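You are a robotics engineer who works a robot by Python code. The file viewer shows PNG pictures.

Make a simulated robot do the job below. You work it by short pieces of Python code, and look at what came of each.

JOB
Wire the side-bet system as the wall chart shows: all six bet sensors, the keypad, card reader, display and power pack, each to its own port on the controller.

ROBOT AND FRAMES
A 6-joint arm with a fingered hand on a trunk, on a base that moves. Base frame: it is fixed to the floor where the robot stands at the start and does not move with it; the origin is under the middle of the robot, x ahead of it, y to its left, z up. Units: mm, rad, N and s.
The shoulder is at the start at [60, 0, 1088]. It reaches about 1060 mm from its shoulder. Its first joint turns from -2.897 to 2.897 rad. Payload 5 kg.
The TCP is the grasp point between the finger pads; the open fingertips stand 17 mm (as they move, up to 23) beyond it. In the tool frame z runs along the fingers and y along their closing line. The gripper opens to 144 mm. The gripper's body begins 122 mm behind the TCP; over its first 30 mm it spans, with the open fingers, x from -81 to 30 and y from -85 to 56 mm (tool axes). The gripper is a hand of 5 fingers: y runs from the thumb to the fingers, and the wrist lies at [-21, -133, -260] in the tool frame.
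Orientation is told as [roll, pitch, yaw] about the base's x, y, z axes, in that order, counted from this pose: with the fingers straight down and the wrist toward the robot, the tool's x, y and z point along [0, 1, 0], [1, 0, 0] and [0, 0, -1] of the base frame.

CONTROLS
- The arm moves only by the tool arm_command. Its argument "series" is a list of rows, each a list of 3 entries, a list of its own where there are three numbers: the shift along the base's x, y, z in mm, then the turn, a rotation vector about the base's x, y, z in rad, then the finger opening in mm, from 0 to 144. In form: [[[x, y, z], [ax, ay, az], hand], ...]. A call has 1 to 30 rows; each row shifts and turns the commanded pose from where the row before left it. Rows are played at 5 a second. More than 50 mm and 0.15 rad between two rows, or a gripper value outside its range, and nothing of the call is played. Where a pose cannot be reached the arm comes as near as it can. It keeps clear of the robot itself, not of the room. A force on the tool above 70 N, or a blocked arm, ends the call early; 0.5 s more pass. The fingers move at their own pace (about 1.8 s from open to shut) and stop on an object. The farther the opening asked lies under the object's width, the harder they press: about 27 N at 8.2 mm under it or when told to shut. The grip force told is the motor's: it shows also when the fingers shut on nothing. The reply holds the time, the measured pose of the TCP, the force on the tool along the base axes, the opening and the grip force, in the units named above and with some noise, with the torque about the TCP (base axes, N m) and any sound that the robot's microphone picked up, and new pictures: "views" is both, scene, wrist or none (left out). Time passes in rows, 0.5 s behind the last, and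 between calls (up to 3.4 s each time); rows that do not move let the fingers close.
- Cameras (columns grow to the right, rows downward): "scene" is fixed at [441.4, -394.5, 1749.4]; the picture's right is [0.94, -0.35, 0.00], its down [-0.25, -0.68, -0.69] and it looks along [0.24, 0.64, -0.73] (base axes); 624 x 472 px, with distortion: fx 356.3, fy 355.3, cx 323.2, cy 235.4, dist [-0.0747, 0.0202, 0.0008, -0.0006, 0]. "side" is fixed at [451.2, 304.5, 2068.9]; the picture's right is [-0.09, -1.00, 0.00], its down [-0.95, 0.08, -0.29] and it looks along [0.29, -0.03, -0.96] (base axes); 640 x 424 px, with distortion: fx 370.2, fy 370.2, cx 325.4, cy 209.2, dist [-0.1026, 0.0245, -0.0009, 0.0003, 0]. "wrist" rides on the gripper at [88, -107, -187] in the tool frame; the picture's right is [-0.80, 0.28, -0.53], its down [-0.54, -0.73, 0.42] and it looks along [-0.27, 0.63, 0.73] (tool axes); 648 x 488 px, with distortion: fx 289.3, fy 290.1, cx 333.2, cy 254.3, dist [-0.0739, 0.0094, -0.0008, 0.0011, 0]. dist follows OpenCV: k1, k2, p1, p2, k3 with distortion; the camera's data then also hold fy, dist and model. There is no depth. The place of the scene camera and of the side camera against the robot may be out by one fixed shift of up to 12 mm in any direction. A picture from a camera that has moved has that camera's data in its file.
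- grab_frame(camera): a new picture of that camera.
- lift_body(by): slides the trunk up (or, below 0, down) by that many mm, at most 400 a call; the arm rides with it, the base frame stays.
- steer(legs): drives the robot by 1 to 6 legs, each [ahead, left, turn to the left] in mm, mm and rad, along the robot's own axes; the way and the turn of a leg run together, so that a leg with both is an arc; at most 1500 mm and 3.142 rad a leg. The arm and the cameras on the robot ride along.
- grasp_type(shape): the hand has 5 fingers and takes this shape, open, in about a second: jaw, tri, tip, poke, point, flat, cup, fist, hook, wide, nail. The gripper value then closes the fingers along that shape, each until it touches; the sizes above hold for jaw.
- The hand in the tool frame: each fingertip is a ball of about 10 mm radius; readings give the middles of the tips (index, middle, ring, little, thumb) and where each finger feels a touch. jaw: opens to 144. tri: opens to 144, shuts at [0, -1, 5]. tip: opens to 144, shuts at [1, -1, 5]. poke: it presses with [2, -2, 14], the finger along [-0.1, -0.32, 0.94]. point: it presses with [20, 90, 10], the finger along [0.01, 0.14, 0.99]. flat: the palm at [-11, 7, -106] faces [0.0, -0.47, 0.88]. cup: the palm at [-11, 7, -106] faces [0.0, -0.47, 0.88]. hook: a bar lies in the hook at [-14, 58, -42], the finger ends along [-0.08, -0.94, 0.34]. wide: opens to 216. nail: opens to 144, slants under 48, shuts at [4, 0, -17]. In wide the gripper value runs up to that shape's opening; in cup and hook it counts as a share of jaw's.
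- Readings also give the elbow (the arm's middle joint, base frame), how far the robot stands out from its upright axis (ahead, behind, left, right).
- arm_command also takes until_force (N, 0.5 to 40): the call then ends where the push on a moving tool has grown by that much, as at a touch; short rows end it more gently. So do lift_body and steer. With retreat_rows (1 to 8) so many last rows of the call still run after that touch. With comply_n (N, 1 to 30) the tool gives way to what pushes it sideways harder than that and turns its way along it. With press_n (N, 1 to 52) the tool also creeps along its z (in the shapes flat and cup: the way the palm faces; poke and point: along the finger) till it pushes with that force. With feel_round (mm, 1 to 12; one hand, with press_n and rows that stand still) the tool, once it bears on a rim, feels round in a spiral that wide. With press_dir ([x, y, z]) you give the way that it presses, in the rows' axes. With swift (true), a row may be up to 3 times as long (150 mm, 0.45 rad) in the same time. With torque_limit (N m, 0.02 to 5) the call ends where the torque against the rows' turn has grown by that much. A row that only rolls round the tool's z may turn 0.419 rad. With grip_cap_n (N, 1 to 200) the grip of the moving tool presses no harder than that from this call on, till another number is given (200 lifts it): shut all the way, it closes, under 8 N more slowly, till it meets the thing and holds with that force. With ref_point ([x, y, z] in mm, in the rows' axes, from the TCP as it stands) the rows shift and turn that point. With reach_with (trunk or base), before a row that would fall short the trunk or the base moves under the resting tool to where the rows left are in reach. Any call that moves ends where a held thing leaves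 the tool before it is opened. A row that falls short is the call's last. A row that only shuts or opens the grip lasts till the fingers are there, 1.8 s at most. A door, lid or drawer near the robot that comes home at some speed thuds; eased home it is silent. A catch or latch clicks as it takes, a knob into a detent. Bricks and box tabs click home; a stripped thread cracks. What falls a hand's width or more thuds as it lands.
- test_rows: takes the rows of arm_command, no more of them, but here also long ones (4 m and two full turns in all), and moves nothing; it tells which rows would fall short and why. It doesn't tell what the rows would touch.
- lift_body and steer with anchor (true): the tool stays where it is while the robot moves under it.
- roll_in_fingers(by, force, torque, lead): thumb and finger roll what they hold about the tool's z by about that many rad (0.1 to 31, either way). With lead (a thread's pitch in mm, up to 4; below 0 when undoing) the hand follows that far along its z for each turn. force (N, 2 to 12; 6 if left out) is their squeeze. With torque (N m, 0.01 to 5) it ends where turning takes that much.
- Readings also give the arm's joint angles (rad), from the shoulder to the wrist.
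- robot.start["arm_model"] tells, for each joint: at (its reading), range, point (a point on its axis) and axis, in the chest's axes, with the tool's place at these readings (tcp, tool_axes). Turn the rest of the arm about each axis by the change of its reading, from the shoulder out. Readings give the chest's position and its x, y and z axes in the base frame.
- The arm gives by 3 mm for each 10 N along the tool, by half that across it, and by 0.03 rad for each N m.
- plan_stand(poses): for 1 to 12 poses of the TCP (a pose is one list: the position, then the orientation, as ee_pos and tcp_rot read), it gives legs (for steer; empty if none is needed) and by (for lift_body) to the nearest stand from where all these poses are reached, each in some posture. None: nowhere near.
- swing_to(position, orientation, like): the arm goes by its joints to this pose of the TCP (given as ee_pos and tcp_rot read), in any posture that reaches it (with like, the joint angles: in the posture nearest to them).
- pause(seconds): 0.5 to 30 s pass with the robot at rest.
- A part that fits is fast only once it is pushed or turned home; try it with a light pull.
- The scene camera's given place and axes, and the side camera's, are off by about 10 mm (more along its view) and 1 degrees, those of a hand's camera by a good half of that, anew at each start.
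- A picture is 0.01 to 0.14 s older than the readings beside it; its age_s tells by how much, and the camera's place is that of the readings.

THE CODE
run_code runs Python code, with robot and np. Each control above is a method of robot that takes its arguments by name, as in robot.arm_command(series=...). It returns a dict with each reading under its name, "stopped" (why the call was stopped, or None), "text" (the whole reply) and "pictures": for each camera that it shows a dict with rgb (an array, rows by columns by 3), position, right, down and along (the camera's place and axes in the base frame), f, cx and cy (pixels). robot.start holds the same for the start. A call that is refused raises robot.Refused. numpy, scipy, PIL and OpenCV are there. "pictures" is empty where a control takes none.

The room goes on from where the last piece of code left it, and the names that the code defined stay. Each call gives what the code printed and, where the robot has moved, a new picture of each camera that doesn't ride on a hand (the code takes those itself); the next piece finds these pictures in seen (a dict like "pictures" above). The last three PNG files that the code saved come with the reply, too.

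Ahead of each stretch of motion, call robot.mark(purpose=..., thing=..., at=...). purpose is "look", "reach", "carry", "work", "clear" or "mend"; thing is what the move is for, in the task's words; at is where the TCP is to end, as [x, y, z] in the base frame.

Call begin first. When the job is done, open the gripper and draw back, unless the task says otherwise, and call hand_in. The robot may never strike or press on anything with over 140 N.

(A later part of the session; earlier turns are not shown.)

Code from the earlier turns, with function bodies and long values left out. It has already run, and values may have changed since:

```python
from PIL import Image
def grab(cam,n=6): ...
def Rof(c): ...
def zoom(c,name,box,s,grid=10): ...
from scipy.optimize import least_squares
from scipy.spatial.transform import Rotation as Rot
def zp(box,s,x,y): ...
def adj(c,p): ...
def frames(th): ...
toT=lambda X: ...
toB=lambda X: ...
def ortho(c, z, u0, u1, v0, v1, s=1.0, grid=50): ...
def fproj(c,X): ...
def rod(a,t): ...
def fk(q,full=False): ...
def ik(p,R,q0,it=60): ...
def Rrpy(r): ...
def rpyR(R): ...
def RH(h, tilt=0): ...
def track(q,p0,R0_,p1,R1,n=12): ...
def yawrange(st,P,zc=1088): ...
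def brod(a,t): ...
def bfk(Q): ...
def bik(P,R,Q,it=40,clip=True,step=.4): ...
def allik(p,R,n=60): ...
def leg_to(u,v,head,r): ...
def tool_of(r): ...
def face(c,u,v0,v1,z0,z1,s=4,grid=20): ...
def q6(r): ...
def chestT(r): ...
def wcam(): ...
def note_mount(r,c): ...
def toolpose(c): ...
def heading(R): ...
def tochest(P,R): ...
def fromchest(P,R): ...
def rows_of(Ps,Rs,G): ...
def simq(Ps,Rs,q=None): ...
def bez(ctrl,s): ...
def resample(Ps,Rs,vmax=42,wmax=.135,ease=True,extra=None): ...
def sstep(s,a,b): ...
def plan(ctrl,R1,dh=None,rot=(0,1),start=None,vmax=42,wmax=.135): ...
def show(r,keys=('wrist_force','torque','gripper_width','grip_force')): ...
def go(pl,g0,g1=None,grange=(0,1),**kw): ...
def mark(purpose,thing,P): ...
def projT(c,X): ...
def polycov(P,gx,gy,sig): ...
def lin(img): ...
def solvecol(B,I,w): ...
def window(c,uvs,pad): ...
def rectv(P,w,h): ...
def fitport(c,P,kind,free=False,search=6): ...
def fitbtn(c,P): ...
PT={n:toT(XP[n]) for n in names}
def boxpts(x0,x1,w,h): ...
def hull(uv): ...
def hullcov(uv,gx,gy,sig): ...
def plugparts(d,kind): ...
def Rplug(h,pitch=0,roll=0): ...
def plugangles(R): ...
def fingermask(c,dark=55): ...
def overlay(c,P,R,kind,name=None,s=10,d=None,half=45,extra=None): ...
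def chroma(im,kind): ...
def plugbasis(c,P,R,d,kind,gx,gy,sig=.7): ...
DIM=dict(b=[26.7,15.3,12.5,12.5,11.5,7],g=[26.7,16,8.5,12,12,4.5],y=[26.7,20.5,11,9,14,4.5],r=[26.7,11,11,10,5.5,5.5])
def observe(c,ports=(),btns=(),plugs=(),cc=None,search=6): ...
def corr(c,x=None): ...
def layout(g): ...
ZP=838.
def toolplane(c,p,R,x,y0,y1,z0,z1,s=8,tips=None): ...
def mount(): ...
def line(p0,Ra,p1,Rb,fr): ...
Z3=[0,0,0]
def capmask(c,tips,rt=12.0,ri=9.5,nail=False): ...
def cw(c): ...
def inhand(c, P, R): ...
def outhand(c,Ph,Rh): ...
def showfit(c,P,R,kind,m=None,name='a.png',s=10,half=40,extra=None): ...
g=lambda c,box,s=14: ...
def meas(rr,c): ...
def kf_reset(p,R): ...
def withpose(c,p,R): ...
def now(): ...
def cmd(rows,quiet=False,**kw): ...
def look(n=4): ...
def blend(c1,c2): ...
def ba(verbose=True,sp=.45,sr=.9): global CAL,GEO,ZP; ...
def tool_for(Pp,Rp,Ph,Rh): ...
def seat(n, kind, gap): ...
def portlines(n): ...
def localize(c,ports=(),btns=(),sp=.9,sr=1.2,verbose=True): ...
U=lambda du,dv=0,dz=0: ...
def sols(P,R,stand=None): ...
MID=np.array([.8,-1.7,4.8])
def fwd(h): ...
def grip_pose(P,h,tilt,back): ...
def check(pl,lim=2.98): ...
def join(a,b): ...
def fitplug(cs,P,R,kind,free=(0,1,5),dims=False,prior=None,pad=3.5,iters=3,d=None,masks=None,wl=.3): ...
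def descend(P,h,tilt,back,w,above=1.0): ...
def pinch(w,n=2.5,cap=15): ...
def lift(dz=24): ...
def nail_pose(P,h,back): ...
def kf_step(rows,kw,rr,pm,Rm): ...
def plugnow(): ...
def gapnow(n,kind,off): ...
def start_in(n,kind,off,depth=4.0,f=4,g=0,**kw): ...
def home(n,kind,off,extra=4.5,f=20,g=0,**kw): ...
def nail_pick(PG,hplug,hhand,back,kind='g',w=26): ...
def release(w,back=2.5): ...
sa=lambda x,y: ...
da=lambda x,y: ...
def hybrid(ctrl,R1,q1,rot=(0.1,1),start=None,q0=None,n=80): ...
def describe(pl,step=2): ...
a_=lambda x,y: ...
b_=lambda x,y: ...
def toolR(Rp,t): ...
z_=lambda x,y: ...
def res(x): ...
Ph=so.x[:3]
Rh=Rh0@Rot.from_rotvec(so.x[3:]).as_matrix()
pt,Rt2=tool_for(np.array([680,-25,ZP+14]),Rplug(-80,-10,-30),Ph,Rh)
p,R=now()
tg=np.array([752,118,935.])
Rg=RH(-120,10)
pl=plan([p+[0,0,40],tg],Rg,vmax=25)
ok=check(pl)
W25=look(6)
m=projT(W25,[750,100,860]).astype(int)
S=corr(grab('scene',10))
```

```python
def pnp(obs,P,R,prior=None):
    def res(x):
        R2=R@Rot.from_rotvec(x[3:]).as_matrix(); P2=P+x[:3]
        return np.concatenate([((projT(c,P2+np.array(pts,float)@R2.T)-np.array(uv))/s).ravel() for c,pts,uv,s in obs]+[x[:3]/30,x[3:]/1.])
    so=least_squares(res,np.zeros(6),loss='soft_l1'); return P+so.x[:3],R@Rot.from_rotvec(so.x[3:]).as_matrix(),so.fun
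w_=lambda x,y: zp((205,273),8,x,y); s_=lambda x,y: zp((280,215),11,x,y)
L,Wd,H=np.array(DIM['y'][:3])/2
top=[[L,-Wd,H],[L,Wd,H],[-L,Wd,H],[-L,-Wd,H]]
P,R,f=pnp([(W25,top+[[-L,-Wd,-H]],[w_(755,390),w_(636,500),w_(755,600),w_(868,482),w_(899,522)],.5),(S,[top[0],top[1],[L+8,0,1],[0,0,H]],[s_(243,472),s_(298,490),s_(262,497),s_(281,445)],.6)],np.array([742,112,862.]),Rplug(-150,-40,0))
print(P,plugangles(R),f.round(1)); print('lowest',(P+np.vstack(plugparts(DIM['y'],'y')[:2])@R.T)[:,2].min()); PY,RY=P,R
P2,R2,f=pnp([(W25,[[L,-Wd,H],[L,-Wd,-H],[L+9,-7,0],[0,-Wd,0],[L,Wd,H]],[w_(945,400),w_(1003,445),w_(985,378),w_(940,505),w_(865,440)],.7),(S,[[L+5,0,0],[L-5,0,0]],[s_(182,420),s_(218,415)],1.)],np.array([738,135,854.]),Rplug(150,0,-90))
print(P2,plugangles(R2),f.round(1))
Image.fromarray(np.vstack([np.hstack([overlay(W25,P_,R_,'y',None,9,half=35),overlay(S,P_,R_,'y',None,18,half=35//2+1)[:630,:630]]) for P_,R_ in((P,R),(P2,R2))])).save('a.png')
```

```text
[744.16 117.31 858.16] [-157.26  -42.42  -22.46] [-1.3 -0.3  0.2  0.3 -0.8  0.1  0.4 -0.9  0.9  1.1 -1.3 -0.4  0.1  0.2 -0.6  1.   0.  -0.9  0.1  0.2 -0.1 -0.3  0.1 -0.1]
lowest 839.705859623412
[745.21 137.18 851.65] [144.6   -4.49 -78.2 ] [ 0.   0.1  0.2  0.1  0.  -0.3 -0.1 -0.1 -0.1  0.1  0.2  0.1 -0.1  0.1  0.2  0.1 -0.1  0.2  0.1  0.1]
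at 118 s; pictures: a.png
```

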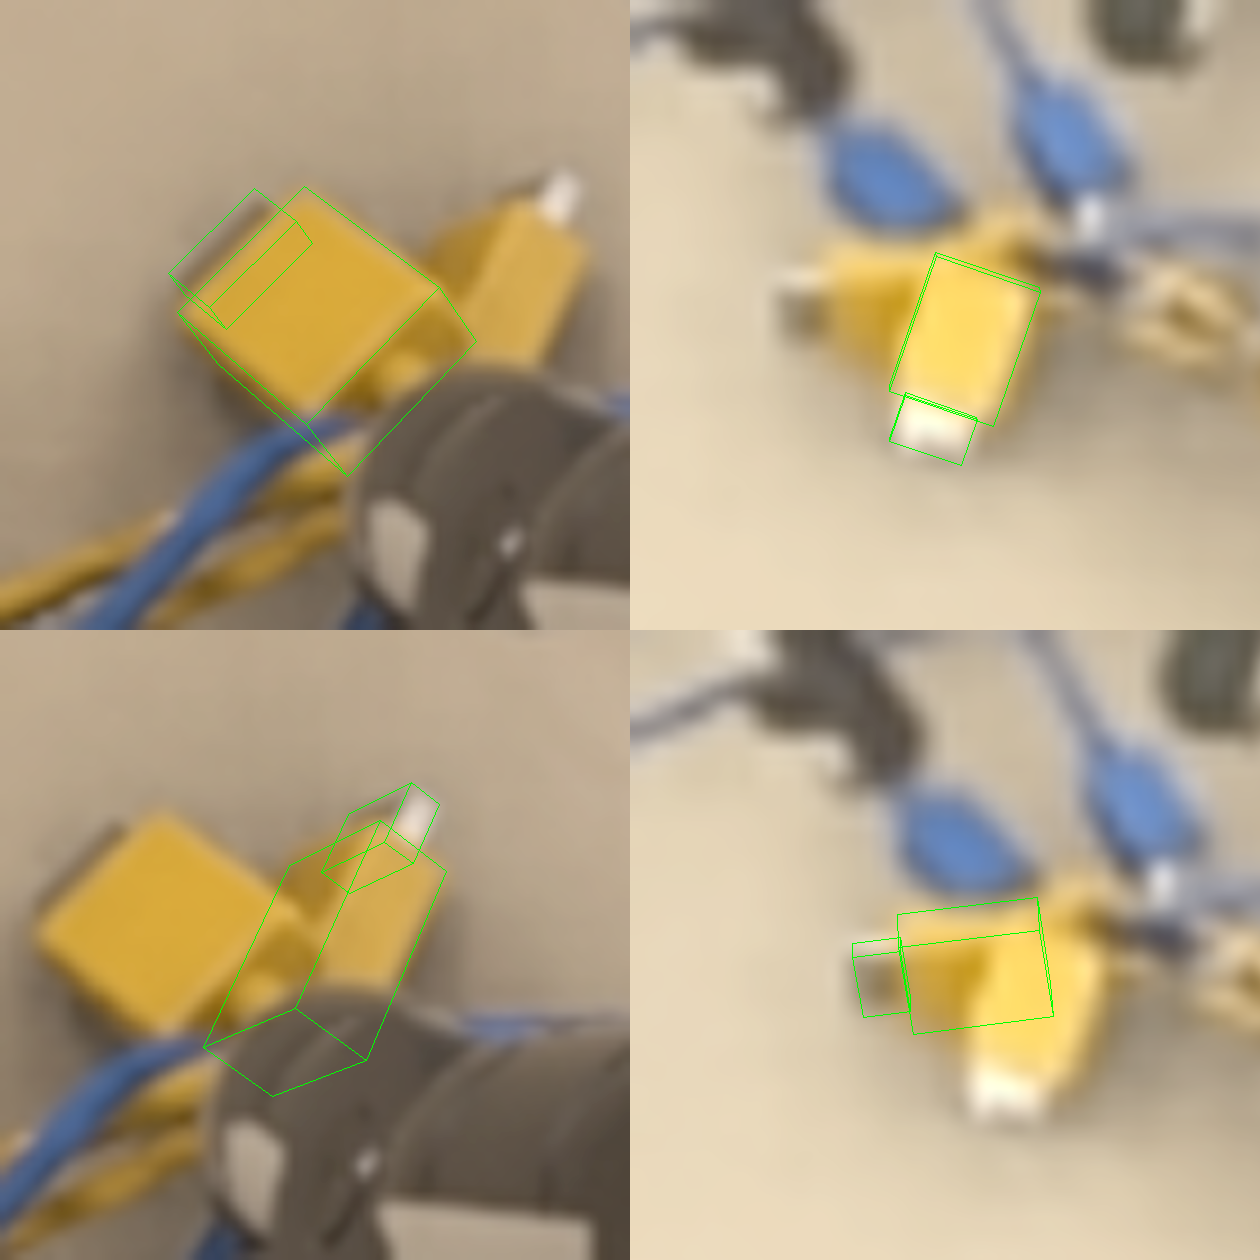

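```python
PY=PY+[0,0,2.5]; nrm=RY[:,2]; cp=PY+5.25*nrm-1*RY[:,0]; print(cp,nrm)
Rg=RH(-118,5); MIDC=np.array([.7,-2,4]); tg=cp+8.6*nrm-Rg@MIDC; print(tg)
mark('mend','yellow plug, slid out of the heap',tg+[-70,-40,-10])
p,R=now(); pl=plan([[tg[0],tg[1],p[2]-10],tg+[0,0,10]],Rg,vmax=18); check(pl); r=go(pl,40,0,grange=(0,.3),grip_cap_n=8)
c=look(); i1=showfit(c,PY,RY,'y',None,None,6,50)
r=cmd([[U(0,0,-3),Z3,0]]*2+[[U(-.6,-.3,-1.8),Z3,0]]*10,until_force=3); print(r['fingertips'])
c=look(); i2=showfit(c,PY,RY,'y',None,None,6,50); Image.fromarray(np.hstack([i1,i2])).save('a.png')
S=corr(grab('scene',8)); zoom(S,'b.png',(275,215,345,285),13)
```

```text
[742.6  114.48 864.91] [-0.43 -0.59  0.68]
[737.65 111.24 874.7 ]
rows 5 maxerr 0.0 max dq 0.06 qmax [ 0.07  0.65  1.53 -0.45  2.14  2.92] qmin [ 0.03  0.63  1.41 -0.59  1.93  2.9 ] end [ 0.07  0.65  1.53 -0.45  1.93  2.9 ]
t 119.8 stop None | tcp [737.55 111.14 884.7 ] h -118.03 z-axis [-2.39 -4.4 ] | [-0.3, 0.3, 0.5] [0.03, -0.04, 0.04] 0.2 0.0 q [ 0.07  0.65  1.53 -0.45  1.94  2.9 ]
    ["joints allow a turn about the tool's z of: [0.0, -3.491]"]
t 124.7 stop stopped in row 9: the force on the tool changed by as much as was asked; the commanded pose now lies on the row's line, as far along as the tool got | tcp [733.91 109.19 868.97] h -118.03 z-axis [-2.44 -4.39] | [-0.1, -0.8, 1.6] [-0.01, -0.03, -0.03] 0.2 8.2 q [ 0.08  0.66  1.55 -0.43  1.89  2.92]
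    ["joints allow a turn about the tool's z of: [0.0, -3.491]", "stopped in row 9: the force on the tool changed by as much as was asked; the commanded pose now lies on the row's line, as far along as the tool got"]
[[1.8, 7.3, 6.0], [-12.1, -4.2, -79.7], [-36.0, -7.2, -90.3], [-52.5, -9.5, -98.4], [-0.8, -8.9, 5.0]]
at 126 s; pictures: scene, side, a.png, b.png
```

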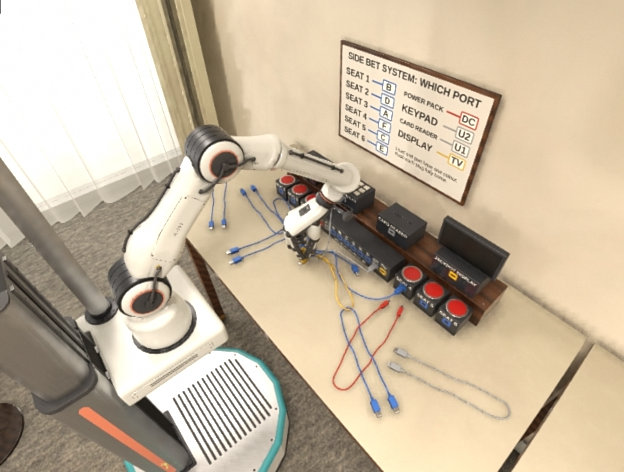

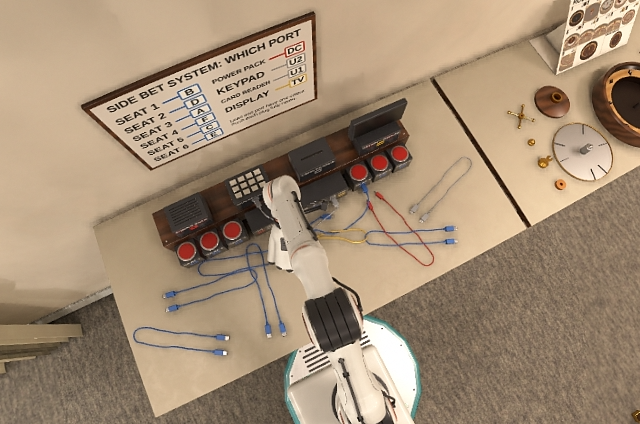

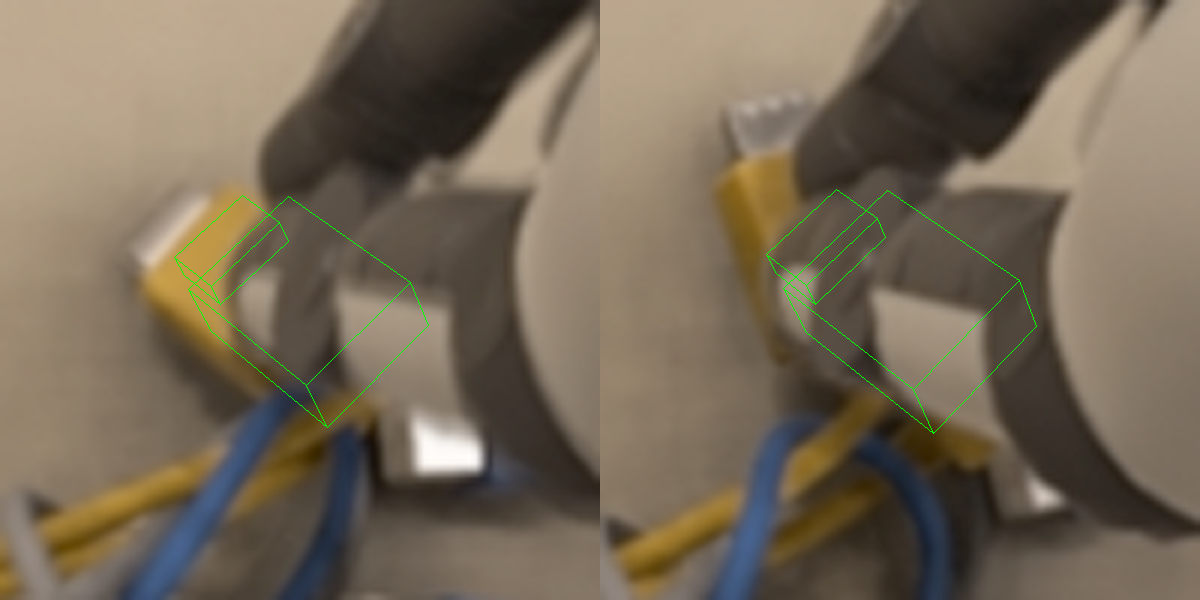

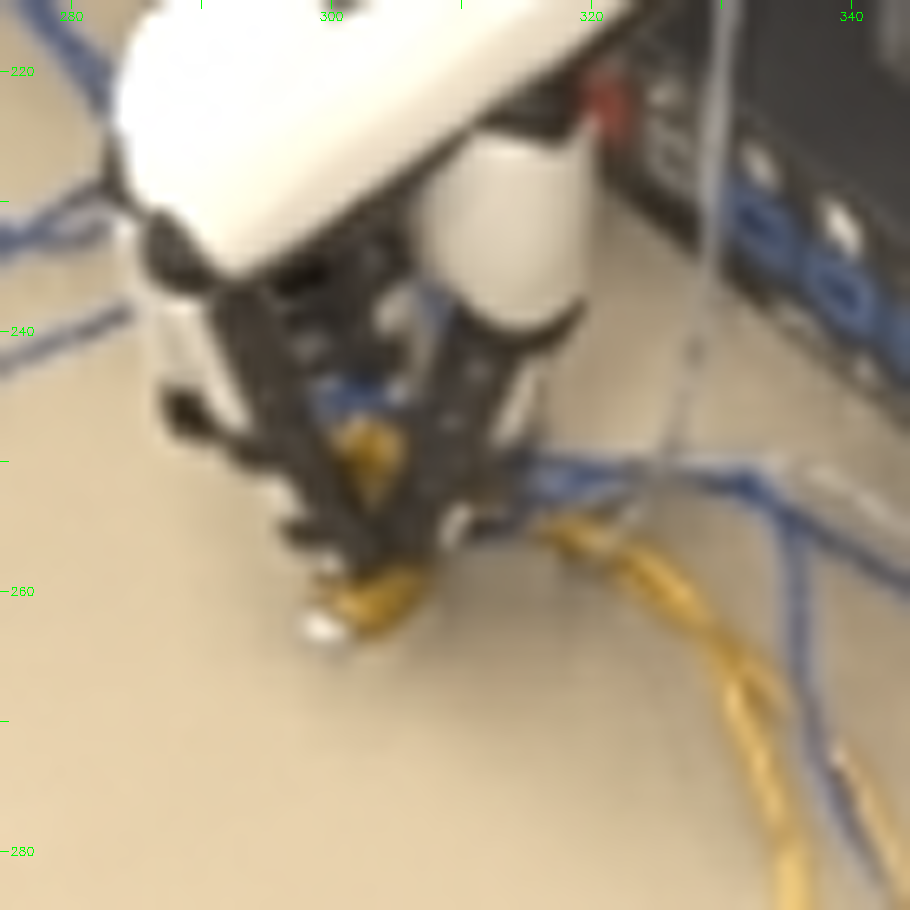

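```python
dv=np.array([-.82,-.57]); st=[3,6,9,11,12,12,12,12,10,7,4]
r=cmd([[U(dv[0]*s,dv[1]*s),Z3,0] for s in st],press_n=3,press_dir=[0,0,-1]); print(r['fingertips'])
c=look(); zoom(c,'a.png',(220,260,400,440),6)
S=corr(grab('scene',8)); zoom(S,'b.png',(260,215,380,325),10)
```

```text
t 128.7 stop None | tcp [653.49  53.37 863.41] h -118.05 z-axis [-2.42 -4.32] | [-0.3, 0.0, -0.1] [0.01, 0.0, 0.0] 0.2 7.9 q [ 0.2   0.51  1.83 -0.42  1.74  2.88]
    ["joints allow a turn about the tool's z of: [0.175, -2.618]"]
[[1.7, 5.1, 6.3], [-11.8, -5.9, -68.3], [-35.3, -9.8, -80.5], [-51.2, -12.1, -89.0], [-1.1, -12.0, 4.5]]
at 135 s; pictures: scene, side, a.png, b.png
```

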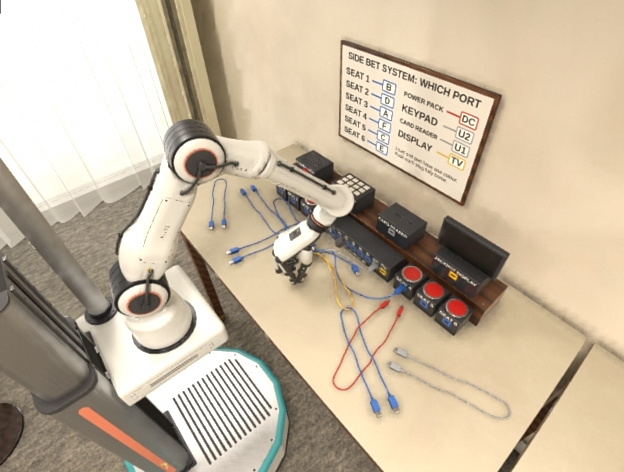

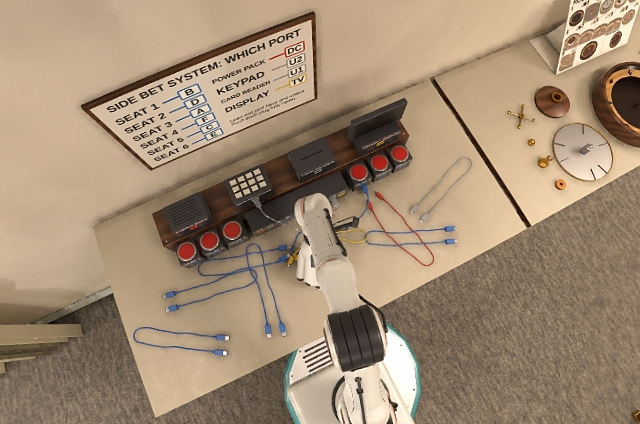

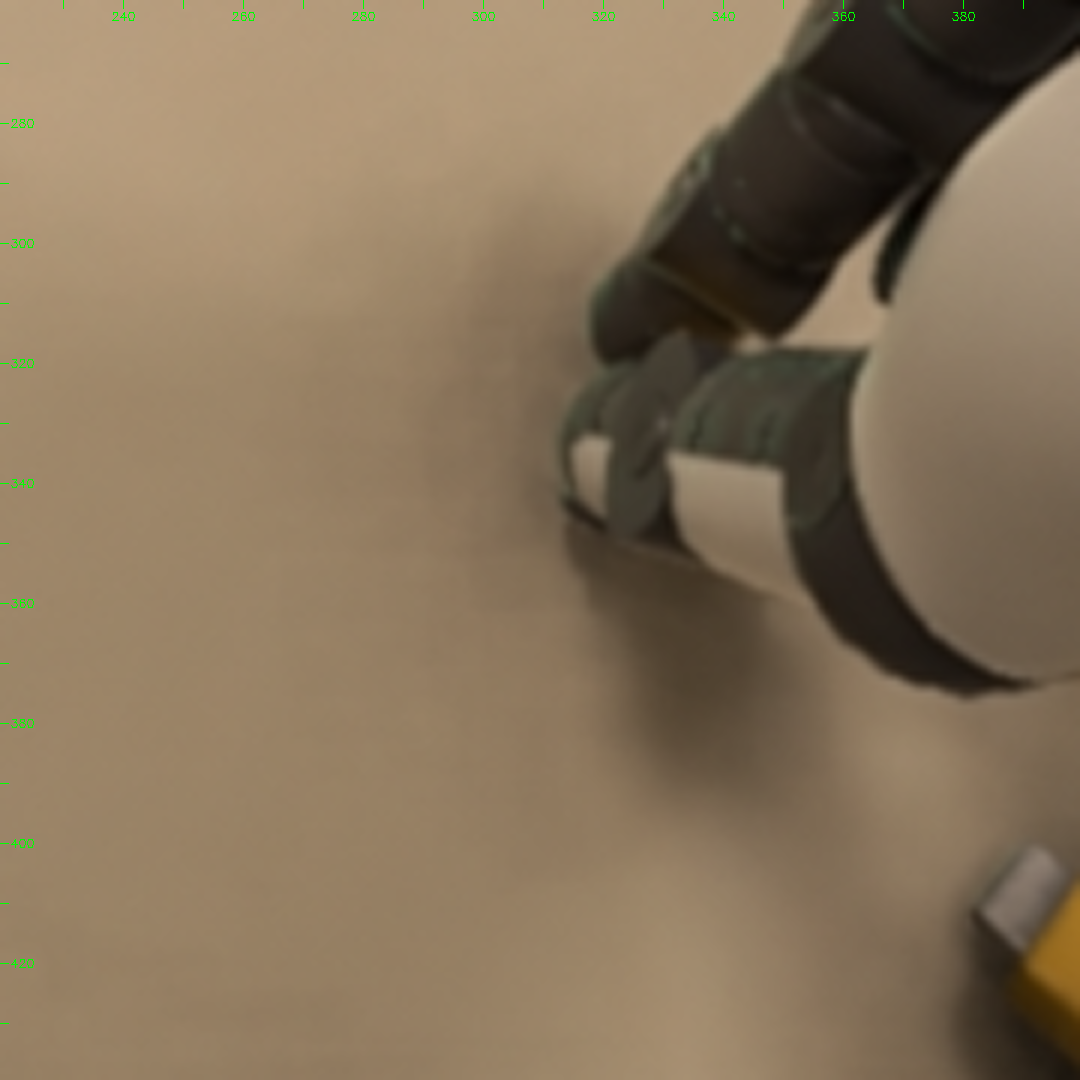

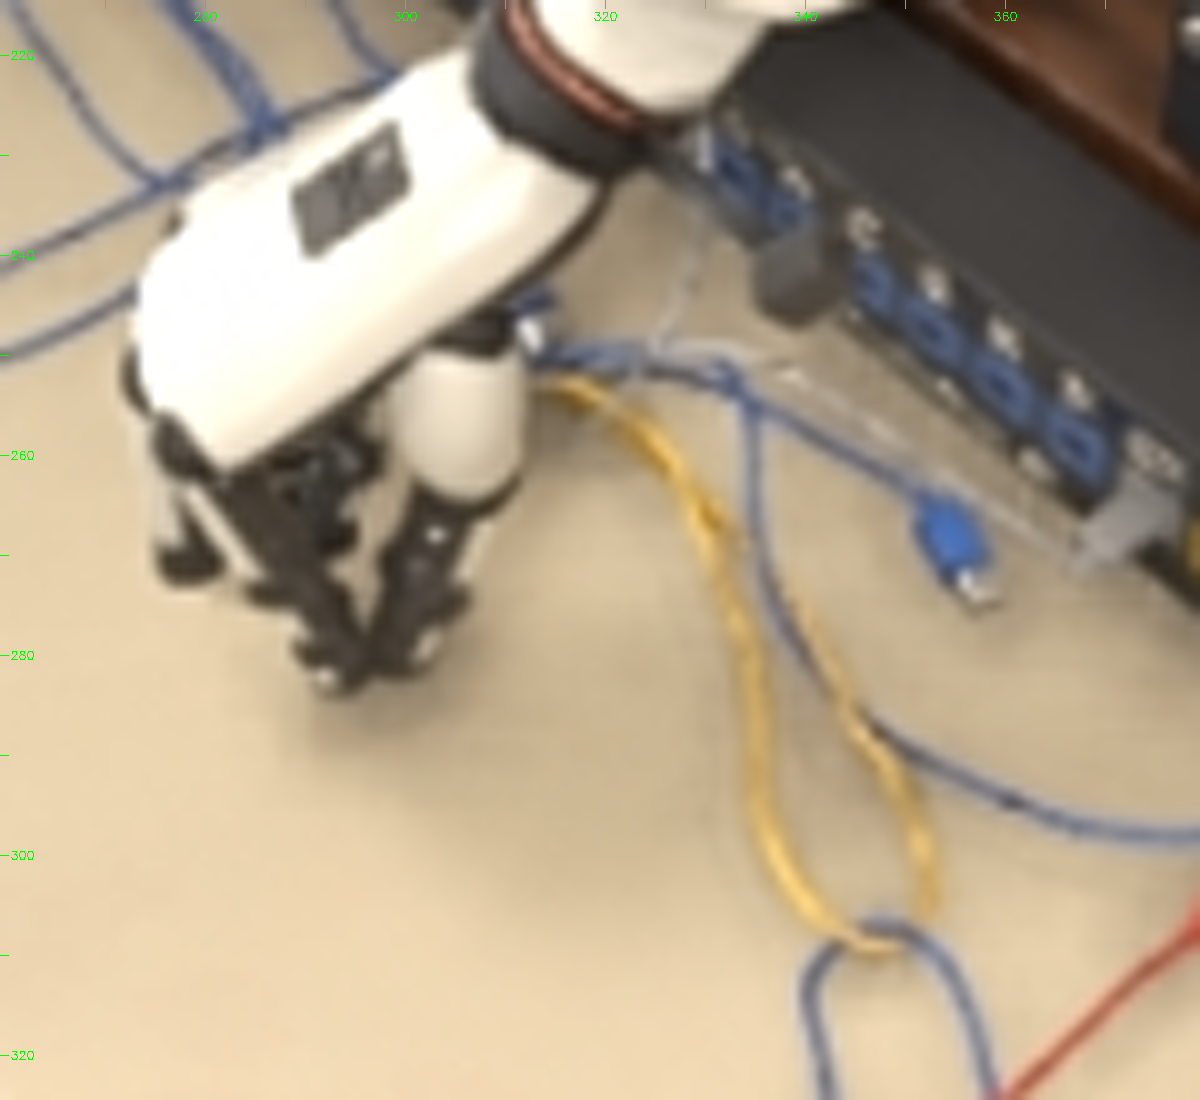

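```python
W26=c; zoom(c,'a.png',(330,330,560,488),6); D=corr(grab('side',8)); zoom(D,'b.png',(265,225,325,285),16)
```

```text
at 140 s; pictures: a.png, b.png
```

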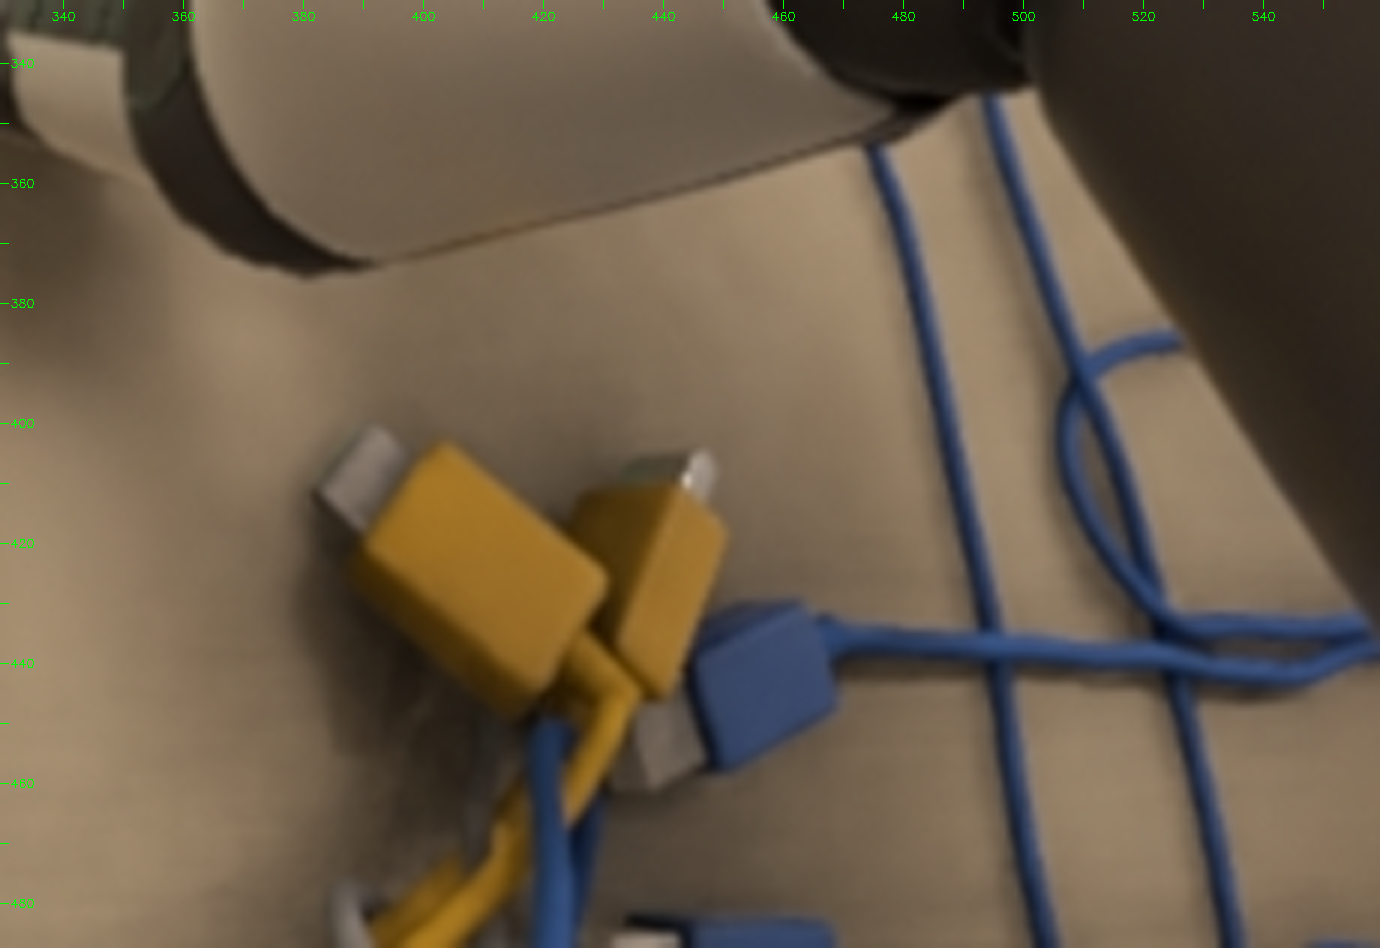

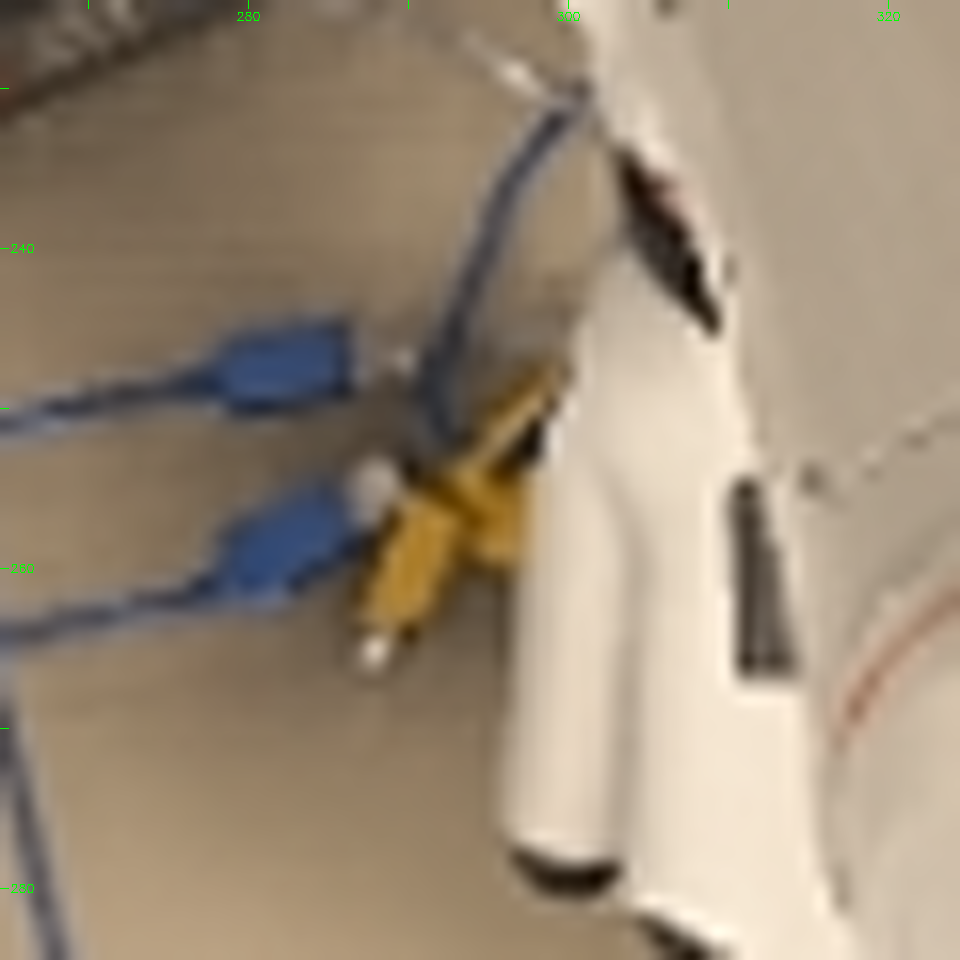

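```python
def pnp(obs,P,R,kind='y',ontable=False):
    allp=np.vstack(plugparts(DIM[kind],kind)[:2])
    def res(x):
        R2=R@Rot.from_rotvec(x[3:]).as_matrix(); P2=P+x[:3]
        return np.concatenate([((projT(c,P2+np.array(pts,float)@R2.T)-np.array(uv))/s).ravel() for c,pts,uv,s in obs]+[x[:3]/30,x[3:]/1.,[((P2+allp@R2.T)[:,2].min()-ZP+.7)/.7*ontable]])
    so=least_squares(res,np.zeros(6),loss='soft_l1'); return P+so.x[:3],R@Rot.from_rotvec(so.x[3:]).as_matrix(),so.fun
w_=lambda x,y: zp((330,330),6,x,y)
P,R,f=pnp([(W26,top+[[L,Wd,-H],[-L,Wd,-H],[L+8,7,2.2],[L+8,-7,2.2]],[w_(443,438),w_(365,543),w_(540,690),w_(610,578),w_(343,577),w_(510,722),w_(315,490),w_(378,425)],.6)],PY,RY,ontable=True)
print(P,plugangles(R),f.round(1)); PY,RY=P,R; overlay(W26,P,R,'y','a.png',10,half=40)
t_,M_=mount()
for t in(5,15,25):
    Rt=toolR(RY,t); pg=PY+3*RY[:,0]-0.5*RY[:,2]-Rt@MID
    print(t,Rt[:,2],[q.round(2) for q in sols(pg,Rt)],'cam',pg+Rt@t_,'thumb',pg+Rt@(MID-[0,24,0]),pg+Rt@[0,-45,-40],'index',pg+Rt@(MID+[0,24,0]))
```

```text
[739.88 112.69 856.39] [-148.6   -28.93    3.35] [ 0.1 -0.   0.1 -0.7 -0.7  0.  -0.3 -1.1  0.   0.2 -0.2  0.8  2.2  0.7 -0.1 -0.1 -0.1 -0.2 -0.1  0.4 -0.3  0.1  0.1]
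5 [ 0.38  0.16 -0.91] [array([0.35, 0.42, 2.01, 0.37, 1.33, 2.84])] cam [650.3  -52.06 999.63] thumb [749.76  90.62 855.73] [743.13  67.05 897.92] index [725.96 132.23 853.27]
15 [ 0.23  0.08 -0.97] [] cam [ 672.82  -37.69 1024.77] thumb [749.76  90.62 855.73] [749.52  70.85 900.32] index [725.96 132.23 853.27]
25 [ 0.09 -0.01 -1.  ] [] cam [ 698.91  -21.57 1044.9 ] thumb [749.76  90.62 855.73] [756.2   74.73 901.4 ] index [725.96 132.23 853.27]
at 140 s; pictures: a.png
```

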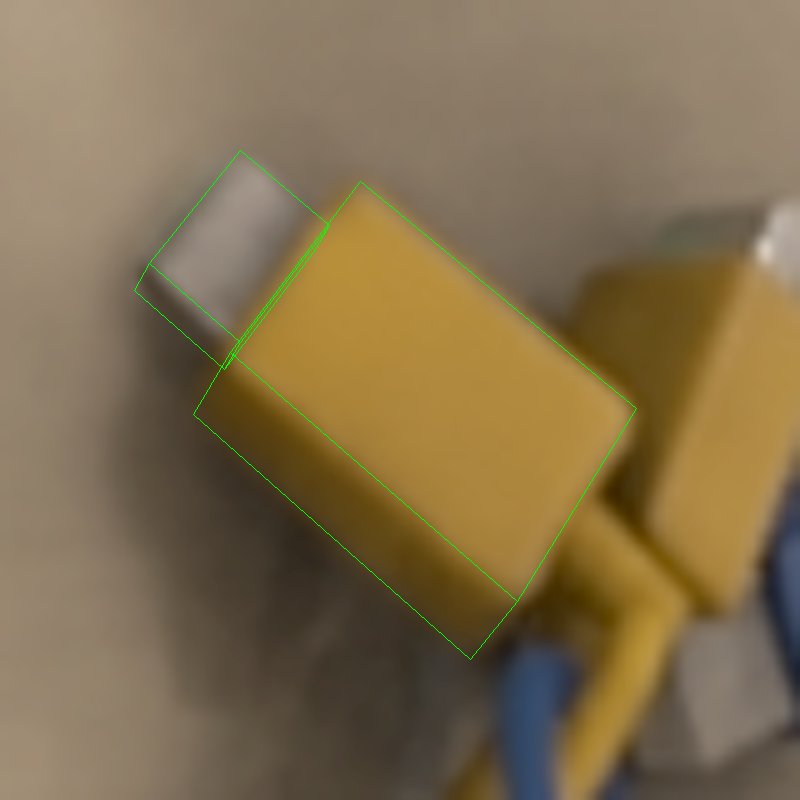

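```python
TY=7; Rt=toolR(Rplug(-148,-29,0),TY); pg=PY+2*RY[:,0]-0.5*RY[:,2]-Rt@MID; pre=pg-35*Rt[:,2]; p,R=now()
pl=plan([p+[10,5,40],pre+[-15,-12,10],pre],Rt,vmax=25); ok=check(pl)
if ok:
    mark('mend','yellow plug of the display lead, gripped anew',pg)
    r=go(pl,10,29,grange=(0,.5)); W27=look(5); m=capmask(W27,r['fingertips']); print(r['fingertips'])
    S=corr(grab('scene',8))
    Image.fromarray(np.hstack([showfit(W27,PY,RY,'y',m,None,8,45),overlay(S,PY,RY,'y',None,18,half=20)])).save('a.png')
```

```text
rows 7 maxerr 0.0 max dq 0.15 qmax [0.37 0.51 1.96 0.24 1.76 2.88] qmin [ 0.2   0.39  1.83 -0.42  1.5   2.84] end [0.37 0.39 1.96 0.24 1.5  2.84]
t 142.8 stop None | tcp [725.77 105.59 892.26] h -147.97 z-axis [18.21 11.36] | [-0.4, 0.0, -0.1] [-0.01, -0.04, -0.01] 27.7 0.1 q [0.37 0.39 1.96 0.24 1.5  2.84]
    ["joints allow a turn about the tool's z of: [0.349, -2.967]"]
[[-0.3, 23.0, 5.8], [-12.0, -5.0, -67.2], [-34.9, -9.7, -79.4], [-50.1, -12.5, -88.0], [0.1, -25.5, 3.8]]
at 143 s; pictures: scene, side, a.png
```

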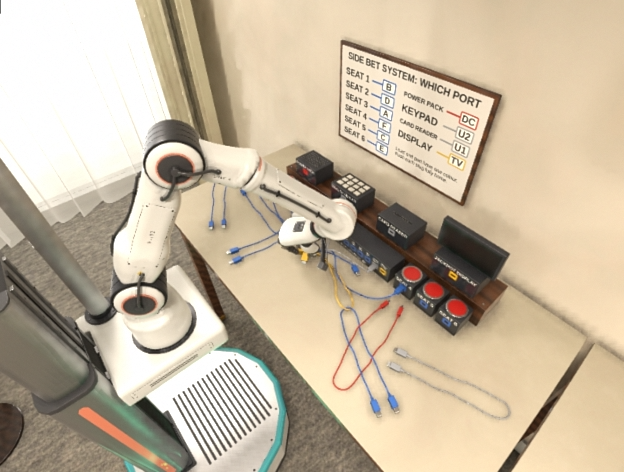

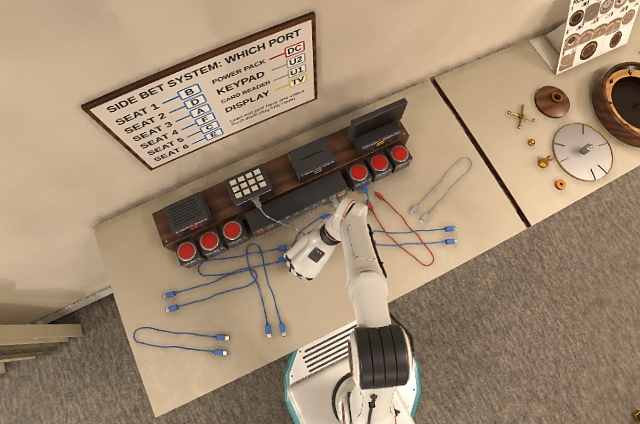

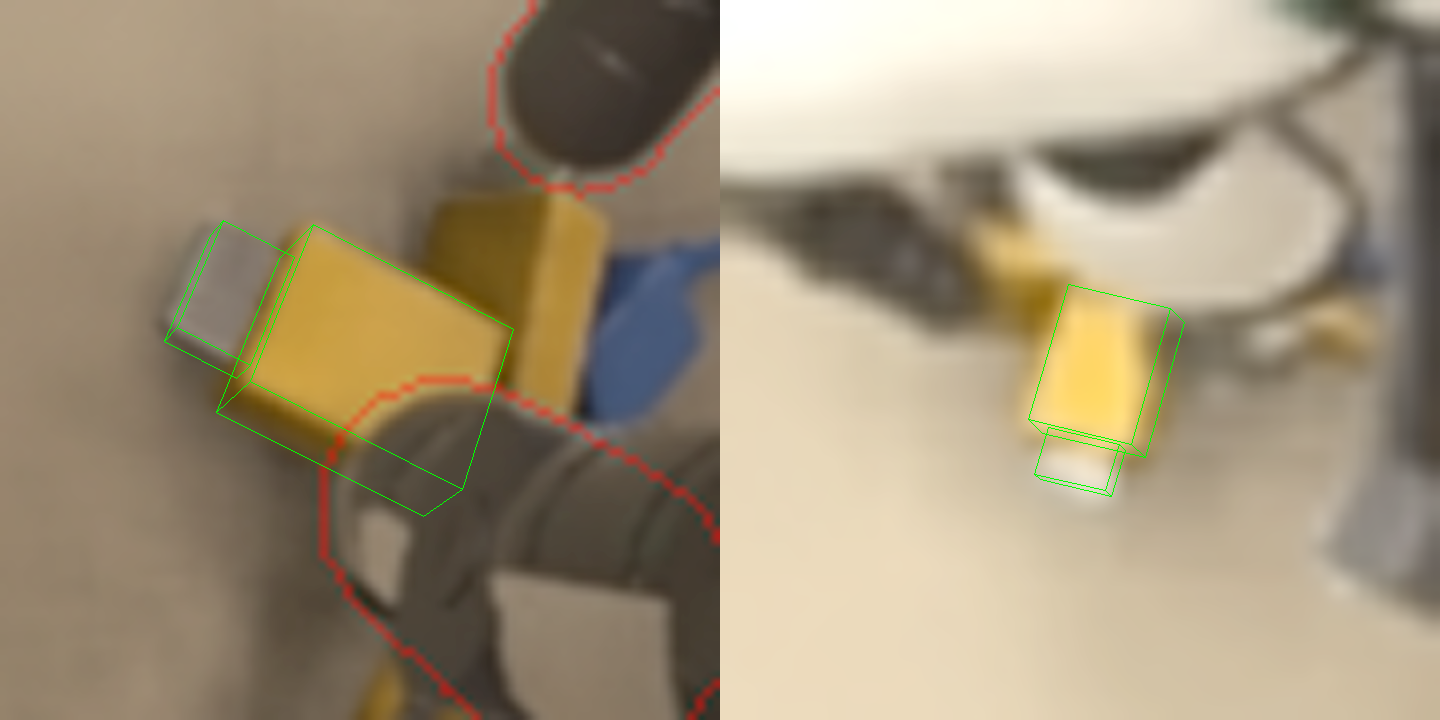

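```python
pg=PY+1.5*RY[:,0]-1.0*RY[:,2]-Rt@MID; print(pg+Rt@MID); p,R=now()
Ps,Rs,_=line(p,R,pg,Rt,[.15,.4,.65,.82,.92,.97,1])
r=cmd(rows_of(Ps,Rs,[29]*8),until_force=3)
W28=look(4); m=capmask(W28,r['fingertips']); i1=showfit(W28,PY,RY,'y',m,None,8)
Image.fromarray(i1).save('a.png')
```

```text
[739.2  112.21 854.79]
t 145.0 stop None | tcp [737.32 113.19 858.98] h -147.94 z-axis [18.21 11.39] | [0.1, -0.1, 0.5] [0.02, -0.01, 0.01] 27.6 0.1 q [0.35 0.47 1.94 0.29 1.43 2.84]
    ['touch: [[3.8, 26.1, 18.4], -, -, -, -]', "joints allow a turn about the tool's z of: [0.524, -2.967]"]
at 145 s; pictures: scene, side, a.png
```

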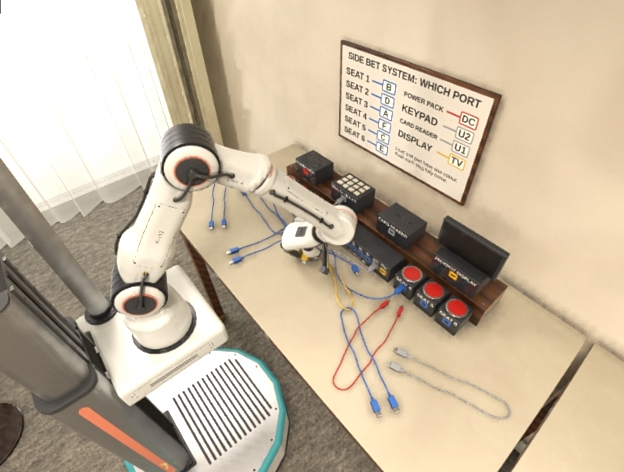

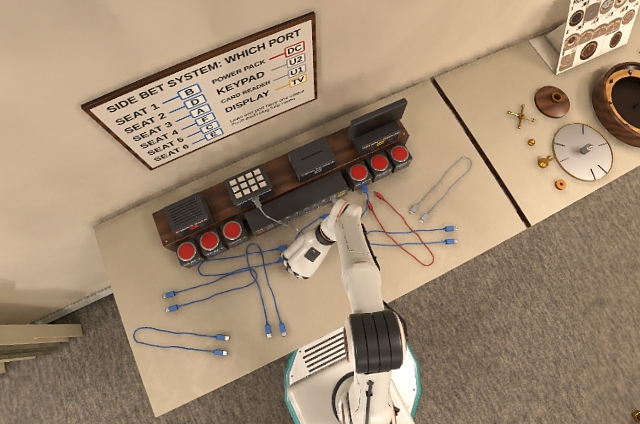

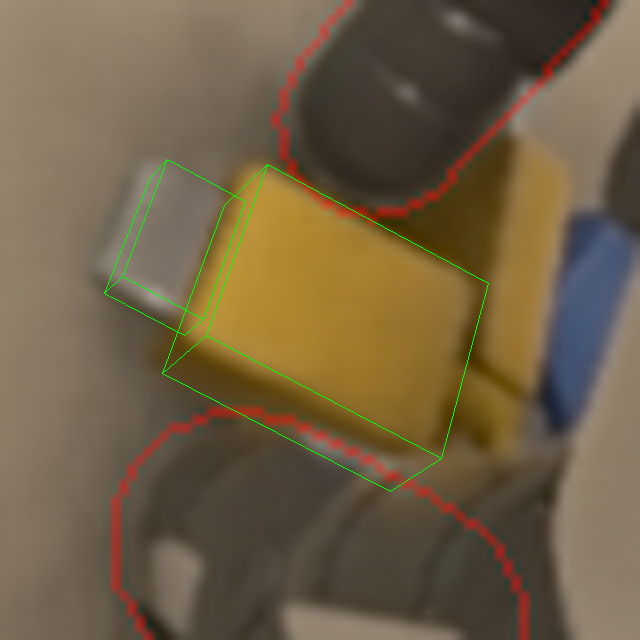

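```python
r=cmd([[Z3,Z3,0],[Z3,Z3,0]],grip_cap_n=16); print(r['fingertips'])
W29=look(4); m=capmask(W29,r['fingertips']); P,R,d,e=fitplug(W29,PY+1.5*RY[:,0],RY,'y',masks=[m],iters=1,free=(0,1,5),pad=2); print(P,plugangles(R),e,inhand(W29,P,R)[0]); showfit(W29,P,R,'y',m,'a.png',10)
```

```text
t 146.5 stop None | tcp [737.33 113.23 858.77] h -147.90 z-axis [18.21 11.4 ] | [0.7, 0.1, -0.4] [0.02, 0.0, 0.02] 18.1 7.2 q [0.35 0.47 1.94 0.29 1.43 2.84]
    ['mean force: [0.03, -0.01, 0.15]', 'touch: [[1.0, 9.4, 4.9], -, -, -, [0.5, -10.9, 3.4]]', "joints allow a turn about the tool's z of: [0.524, -2.967]"]
[[1.0, 16.9, 4.9], [-11.6, -4.4, -77.1], [-35.2, -8.5, -88.1], [-50.6, -9.3, -96.3], [0.2, -20.4, 4.4]]
[737.53 111.81 855.66] [-147.56  -28.87    3.85] 1.4502902527193848 [ 1.66 -1.35  2.38]
at 147 s; pictures: scene, side, a.png
```

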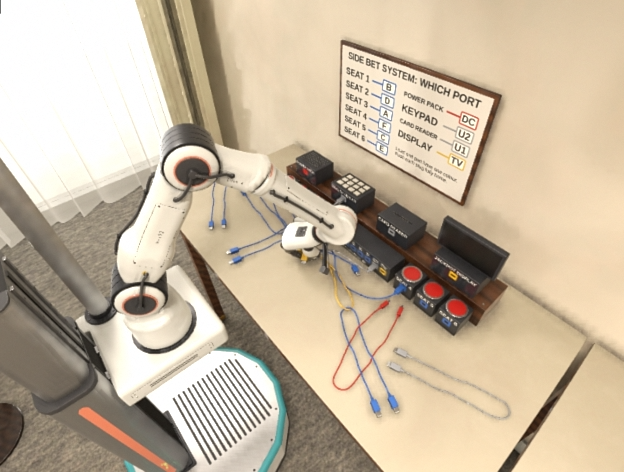

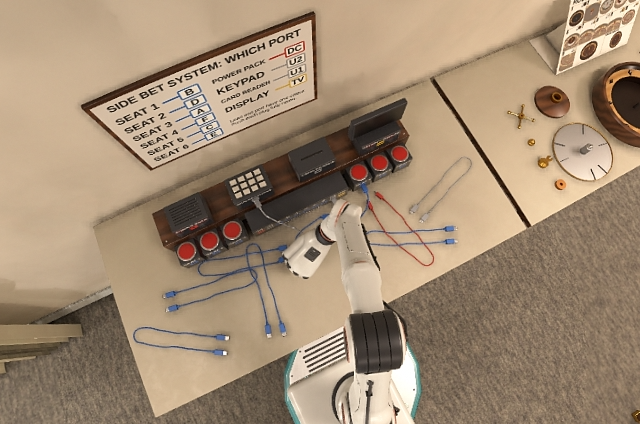

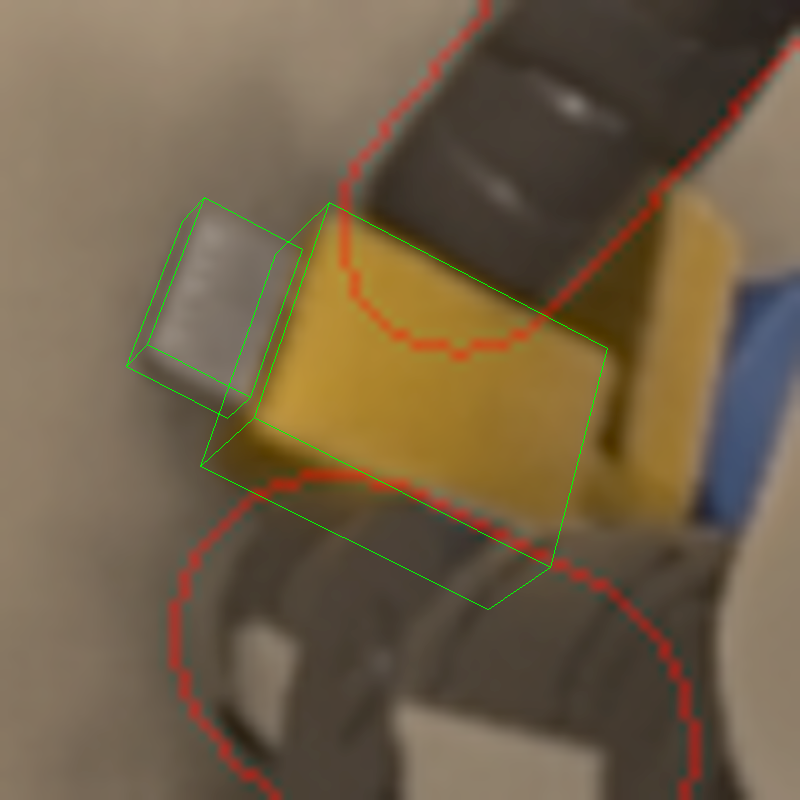

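```python
Ph,Rh=inhand(W29,P,R)
pt,Rt2=tool_for(np.array([665,-10,885.]),Rplug(-95,0,0),Ph,Rh); p,R=now()
pl=plan([p+[-35,-15,20],pt+[-5,50,0],pt],Rt2,vmax=12,wmax=.09); ok=check(pl)
mark('carry','yellow plug to the display',PT['JD']-[40,0,0])
r=go(pl,0,until_force=4,grip_cap_n=22); print(r['fingertips'])
c=look(); P,R=outhand(c,Ph,Rh); showfit(c,P,R,'y',capmask(c,r['fingertips']),'a.png',8)
S=corr(grab('scene',8)); zoom(S,'b.png',(270,215,410,335),9)
```

```text
rows 15 maxerr 0.0 max dq 0.10 qmax [0.35 0.54 1.94 0.29 1.91 2.84] qmin [ 0.18  0.47  1.73 -0.77  1.43  2.53] end [ 0.18  0.54  1.74 -0.77  1.91  2.53]
t 153.0 stop None | tcp [664.    -7.77 886.96] h -94.88 z-axis [-4.3  -6.41] | [-0.2, 0.1, 0.1] [-0.04, 0.02, 0.0] 17.1 10.0 q [ 0.18  0.55  1.73 -0.77  1.91  2.52]
    ['touch: [[0.9, 9.7, 5.3], -, -, -, [0.0, -11.3, 3.8]]', "joints allow a turn about the tool's z of: [0.698, -2.618]"]
[[1.2, 16.4, 7.4], [-11.9, -3.0, -82.9], [-36.5, -5.9, -93.5], [-52.7, -7.7, -100.2], [1.2, -19.7, 4.6]]
at 153 s; pictures: scene, side, a.png, b.png
```

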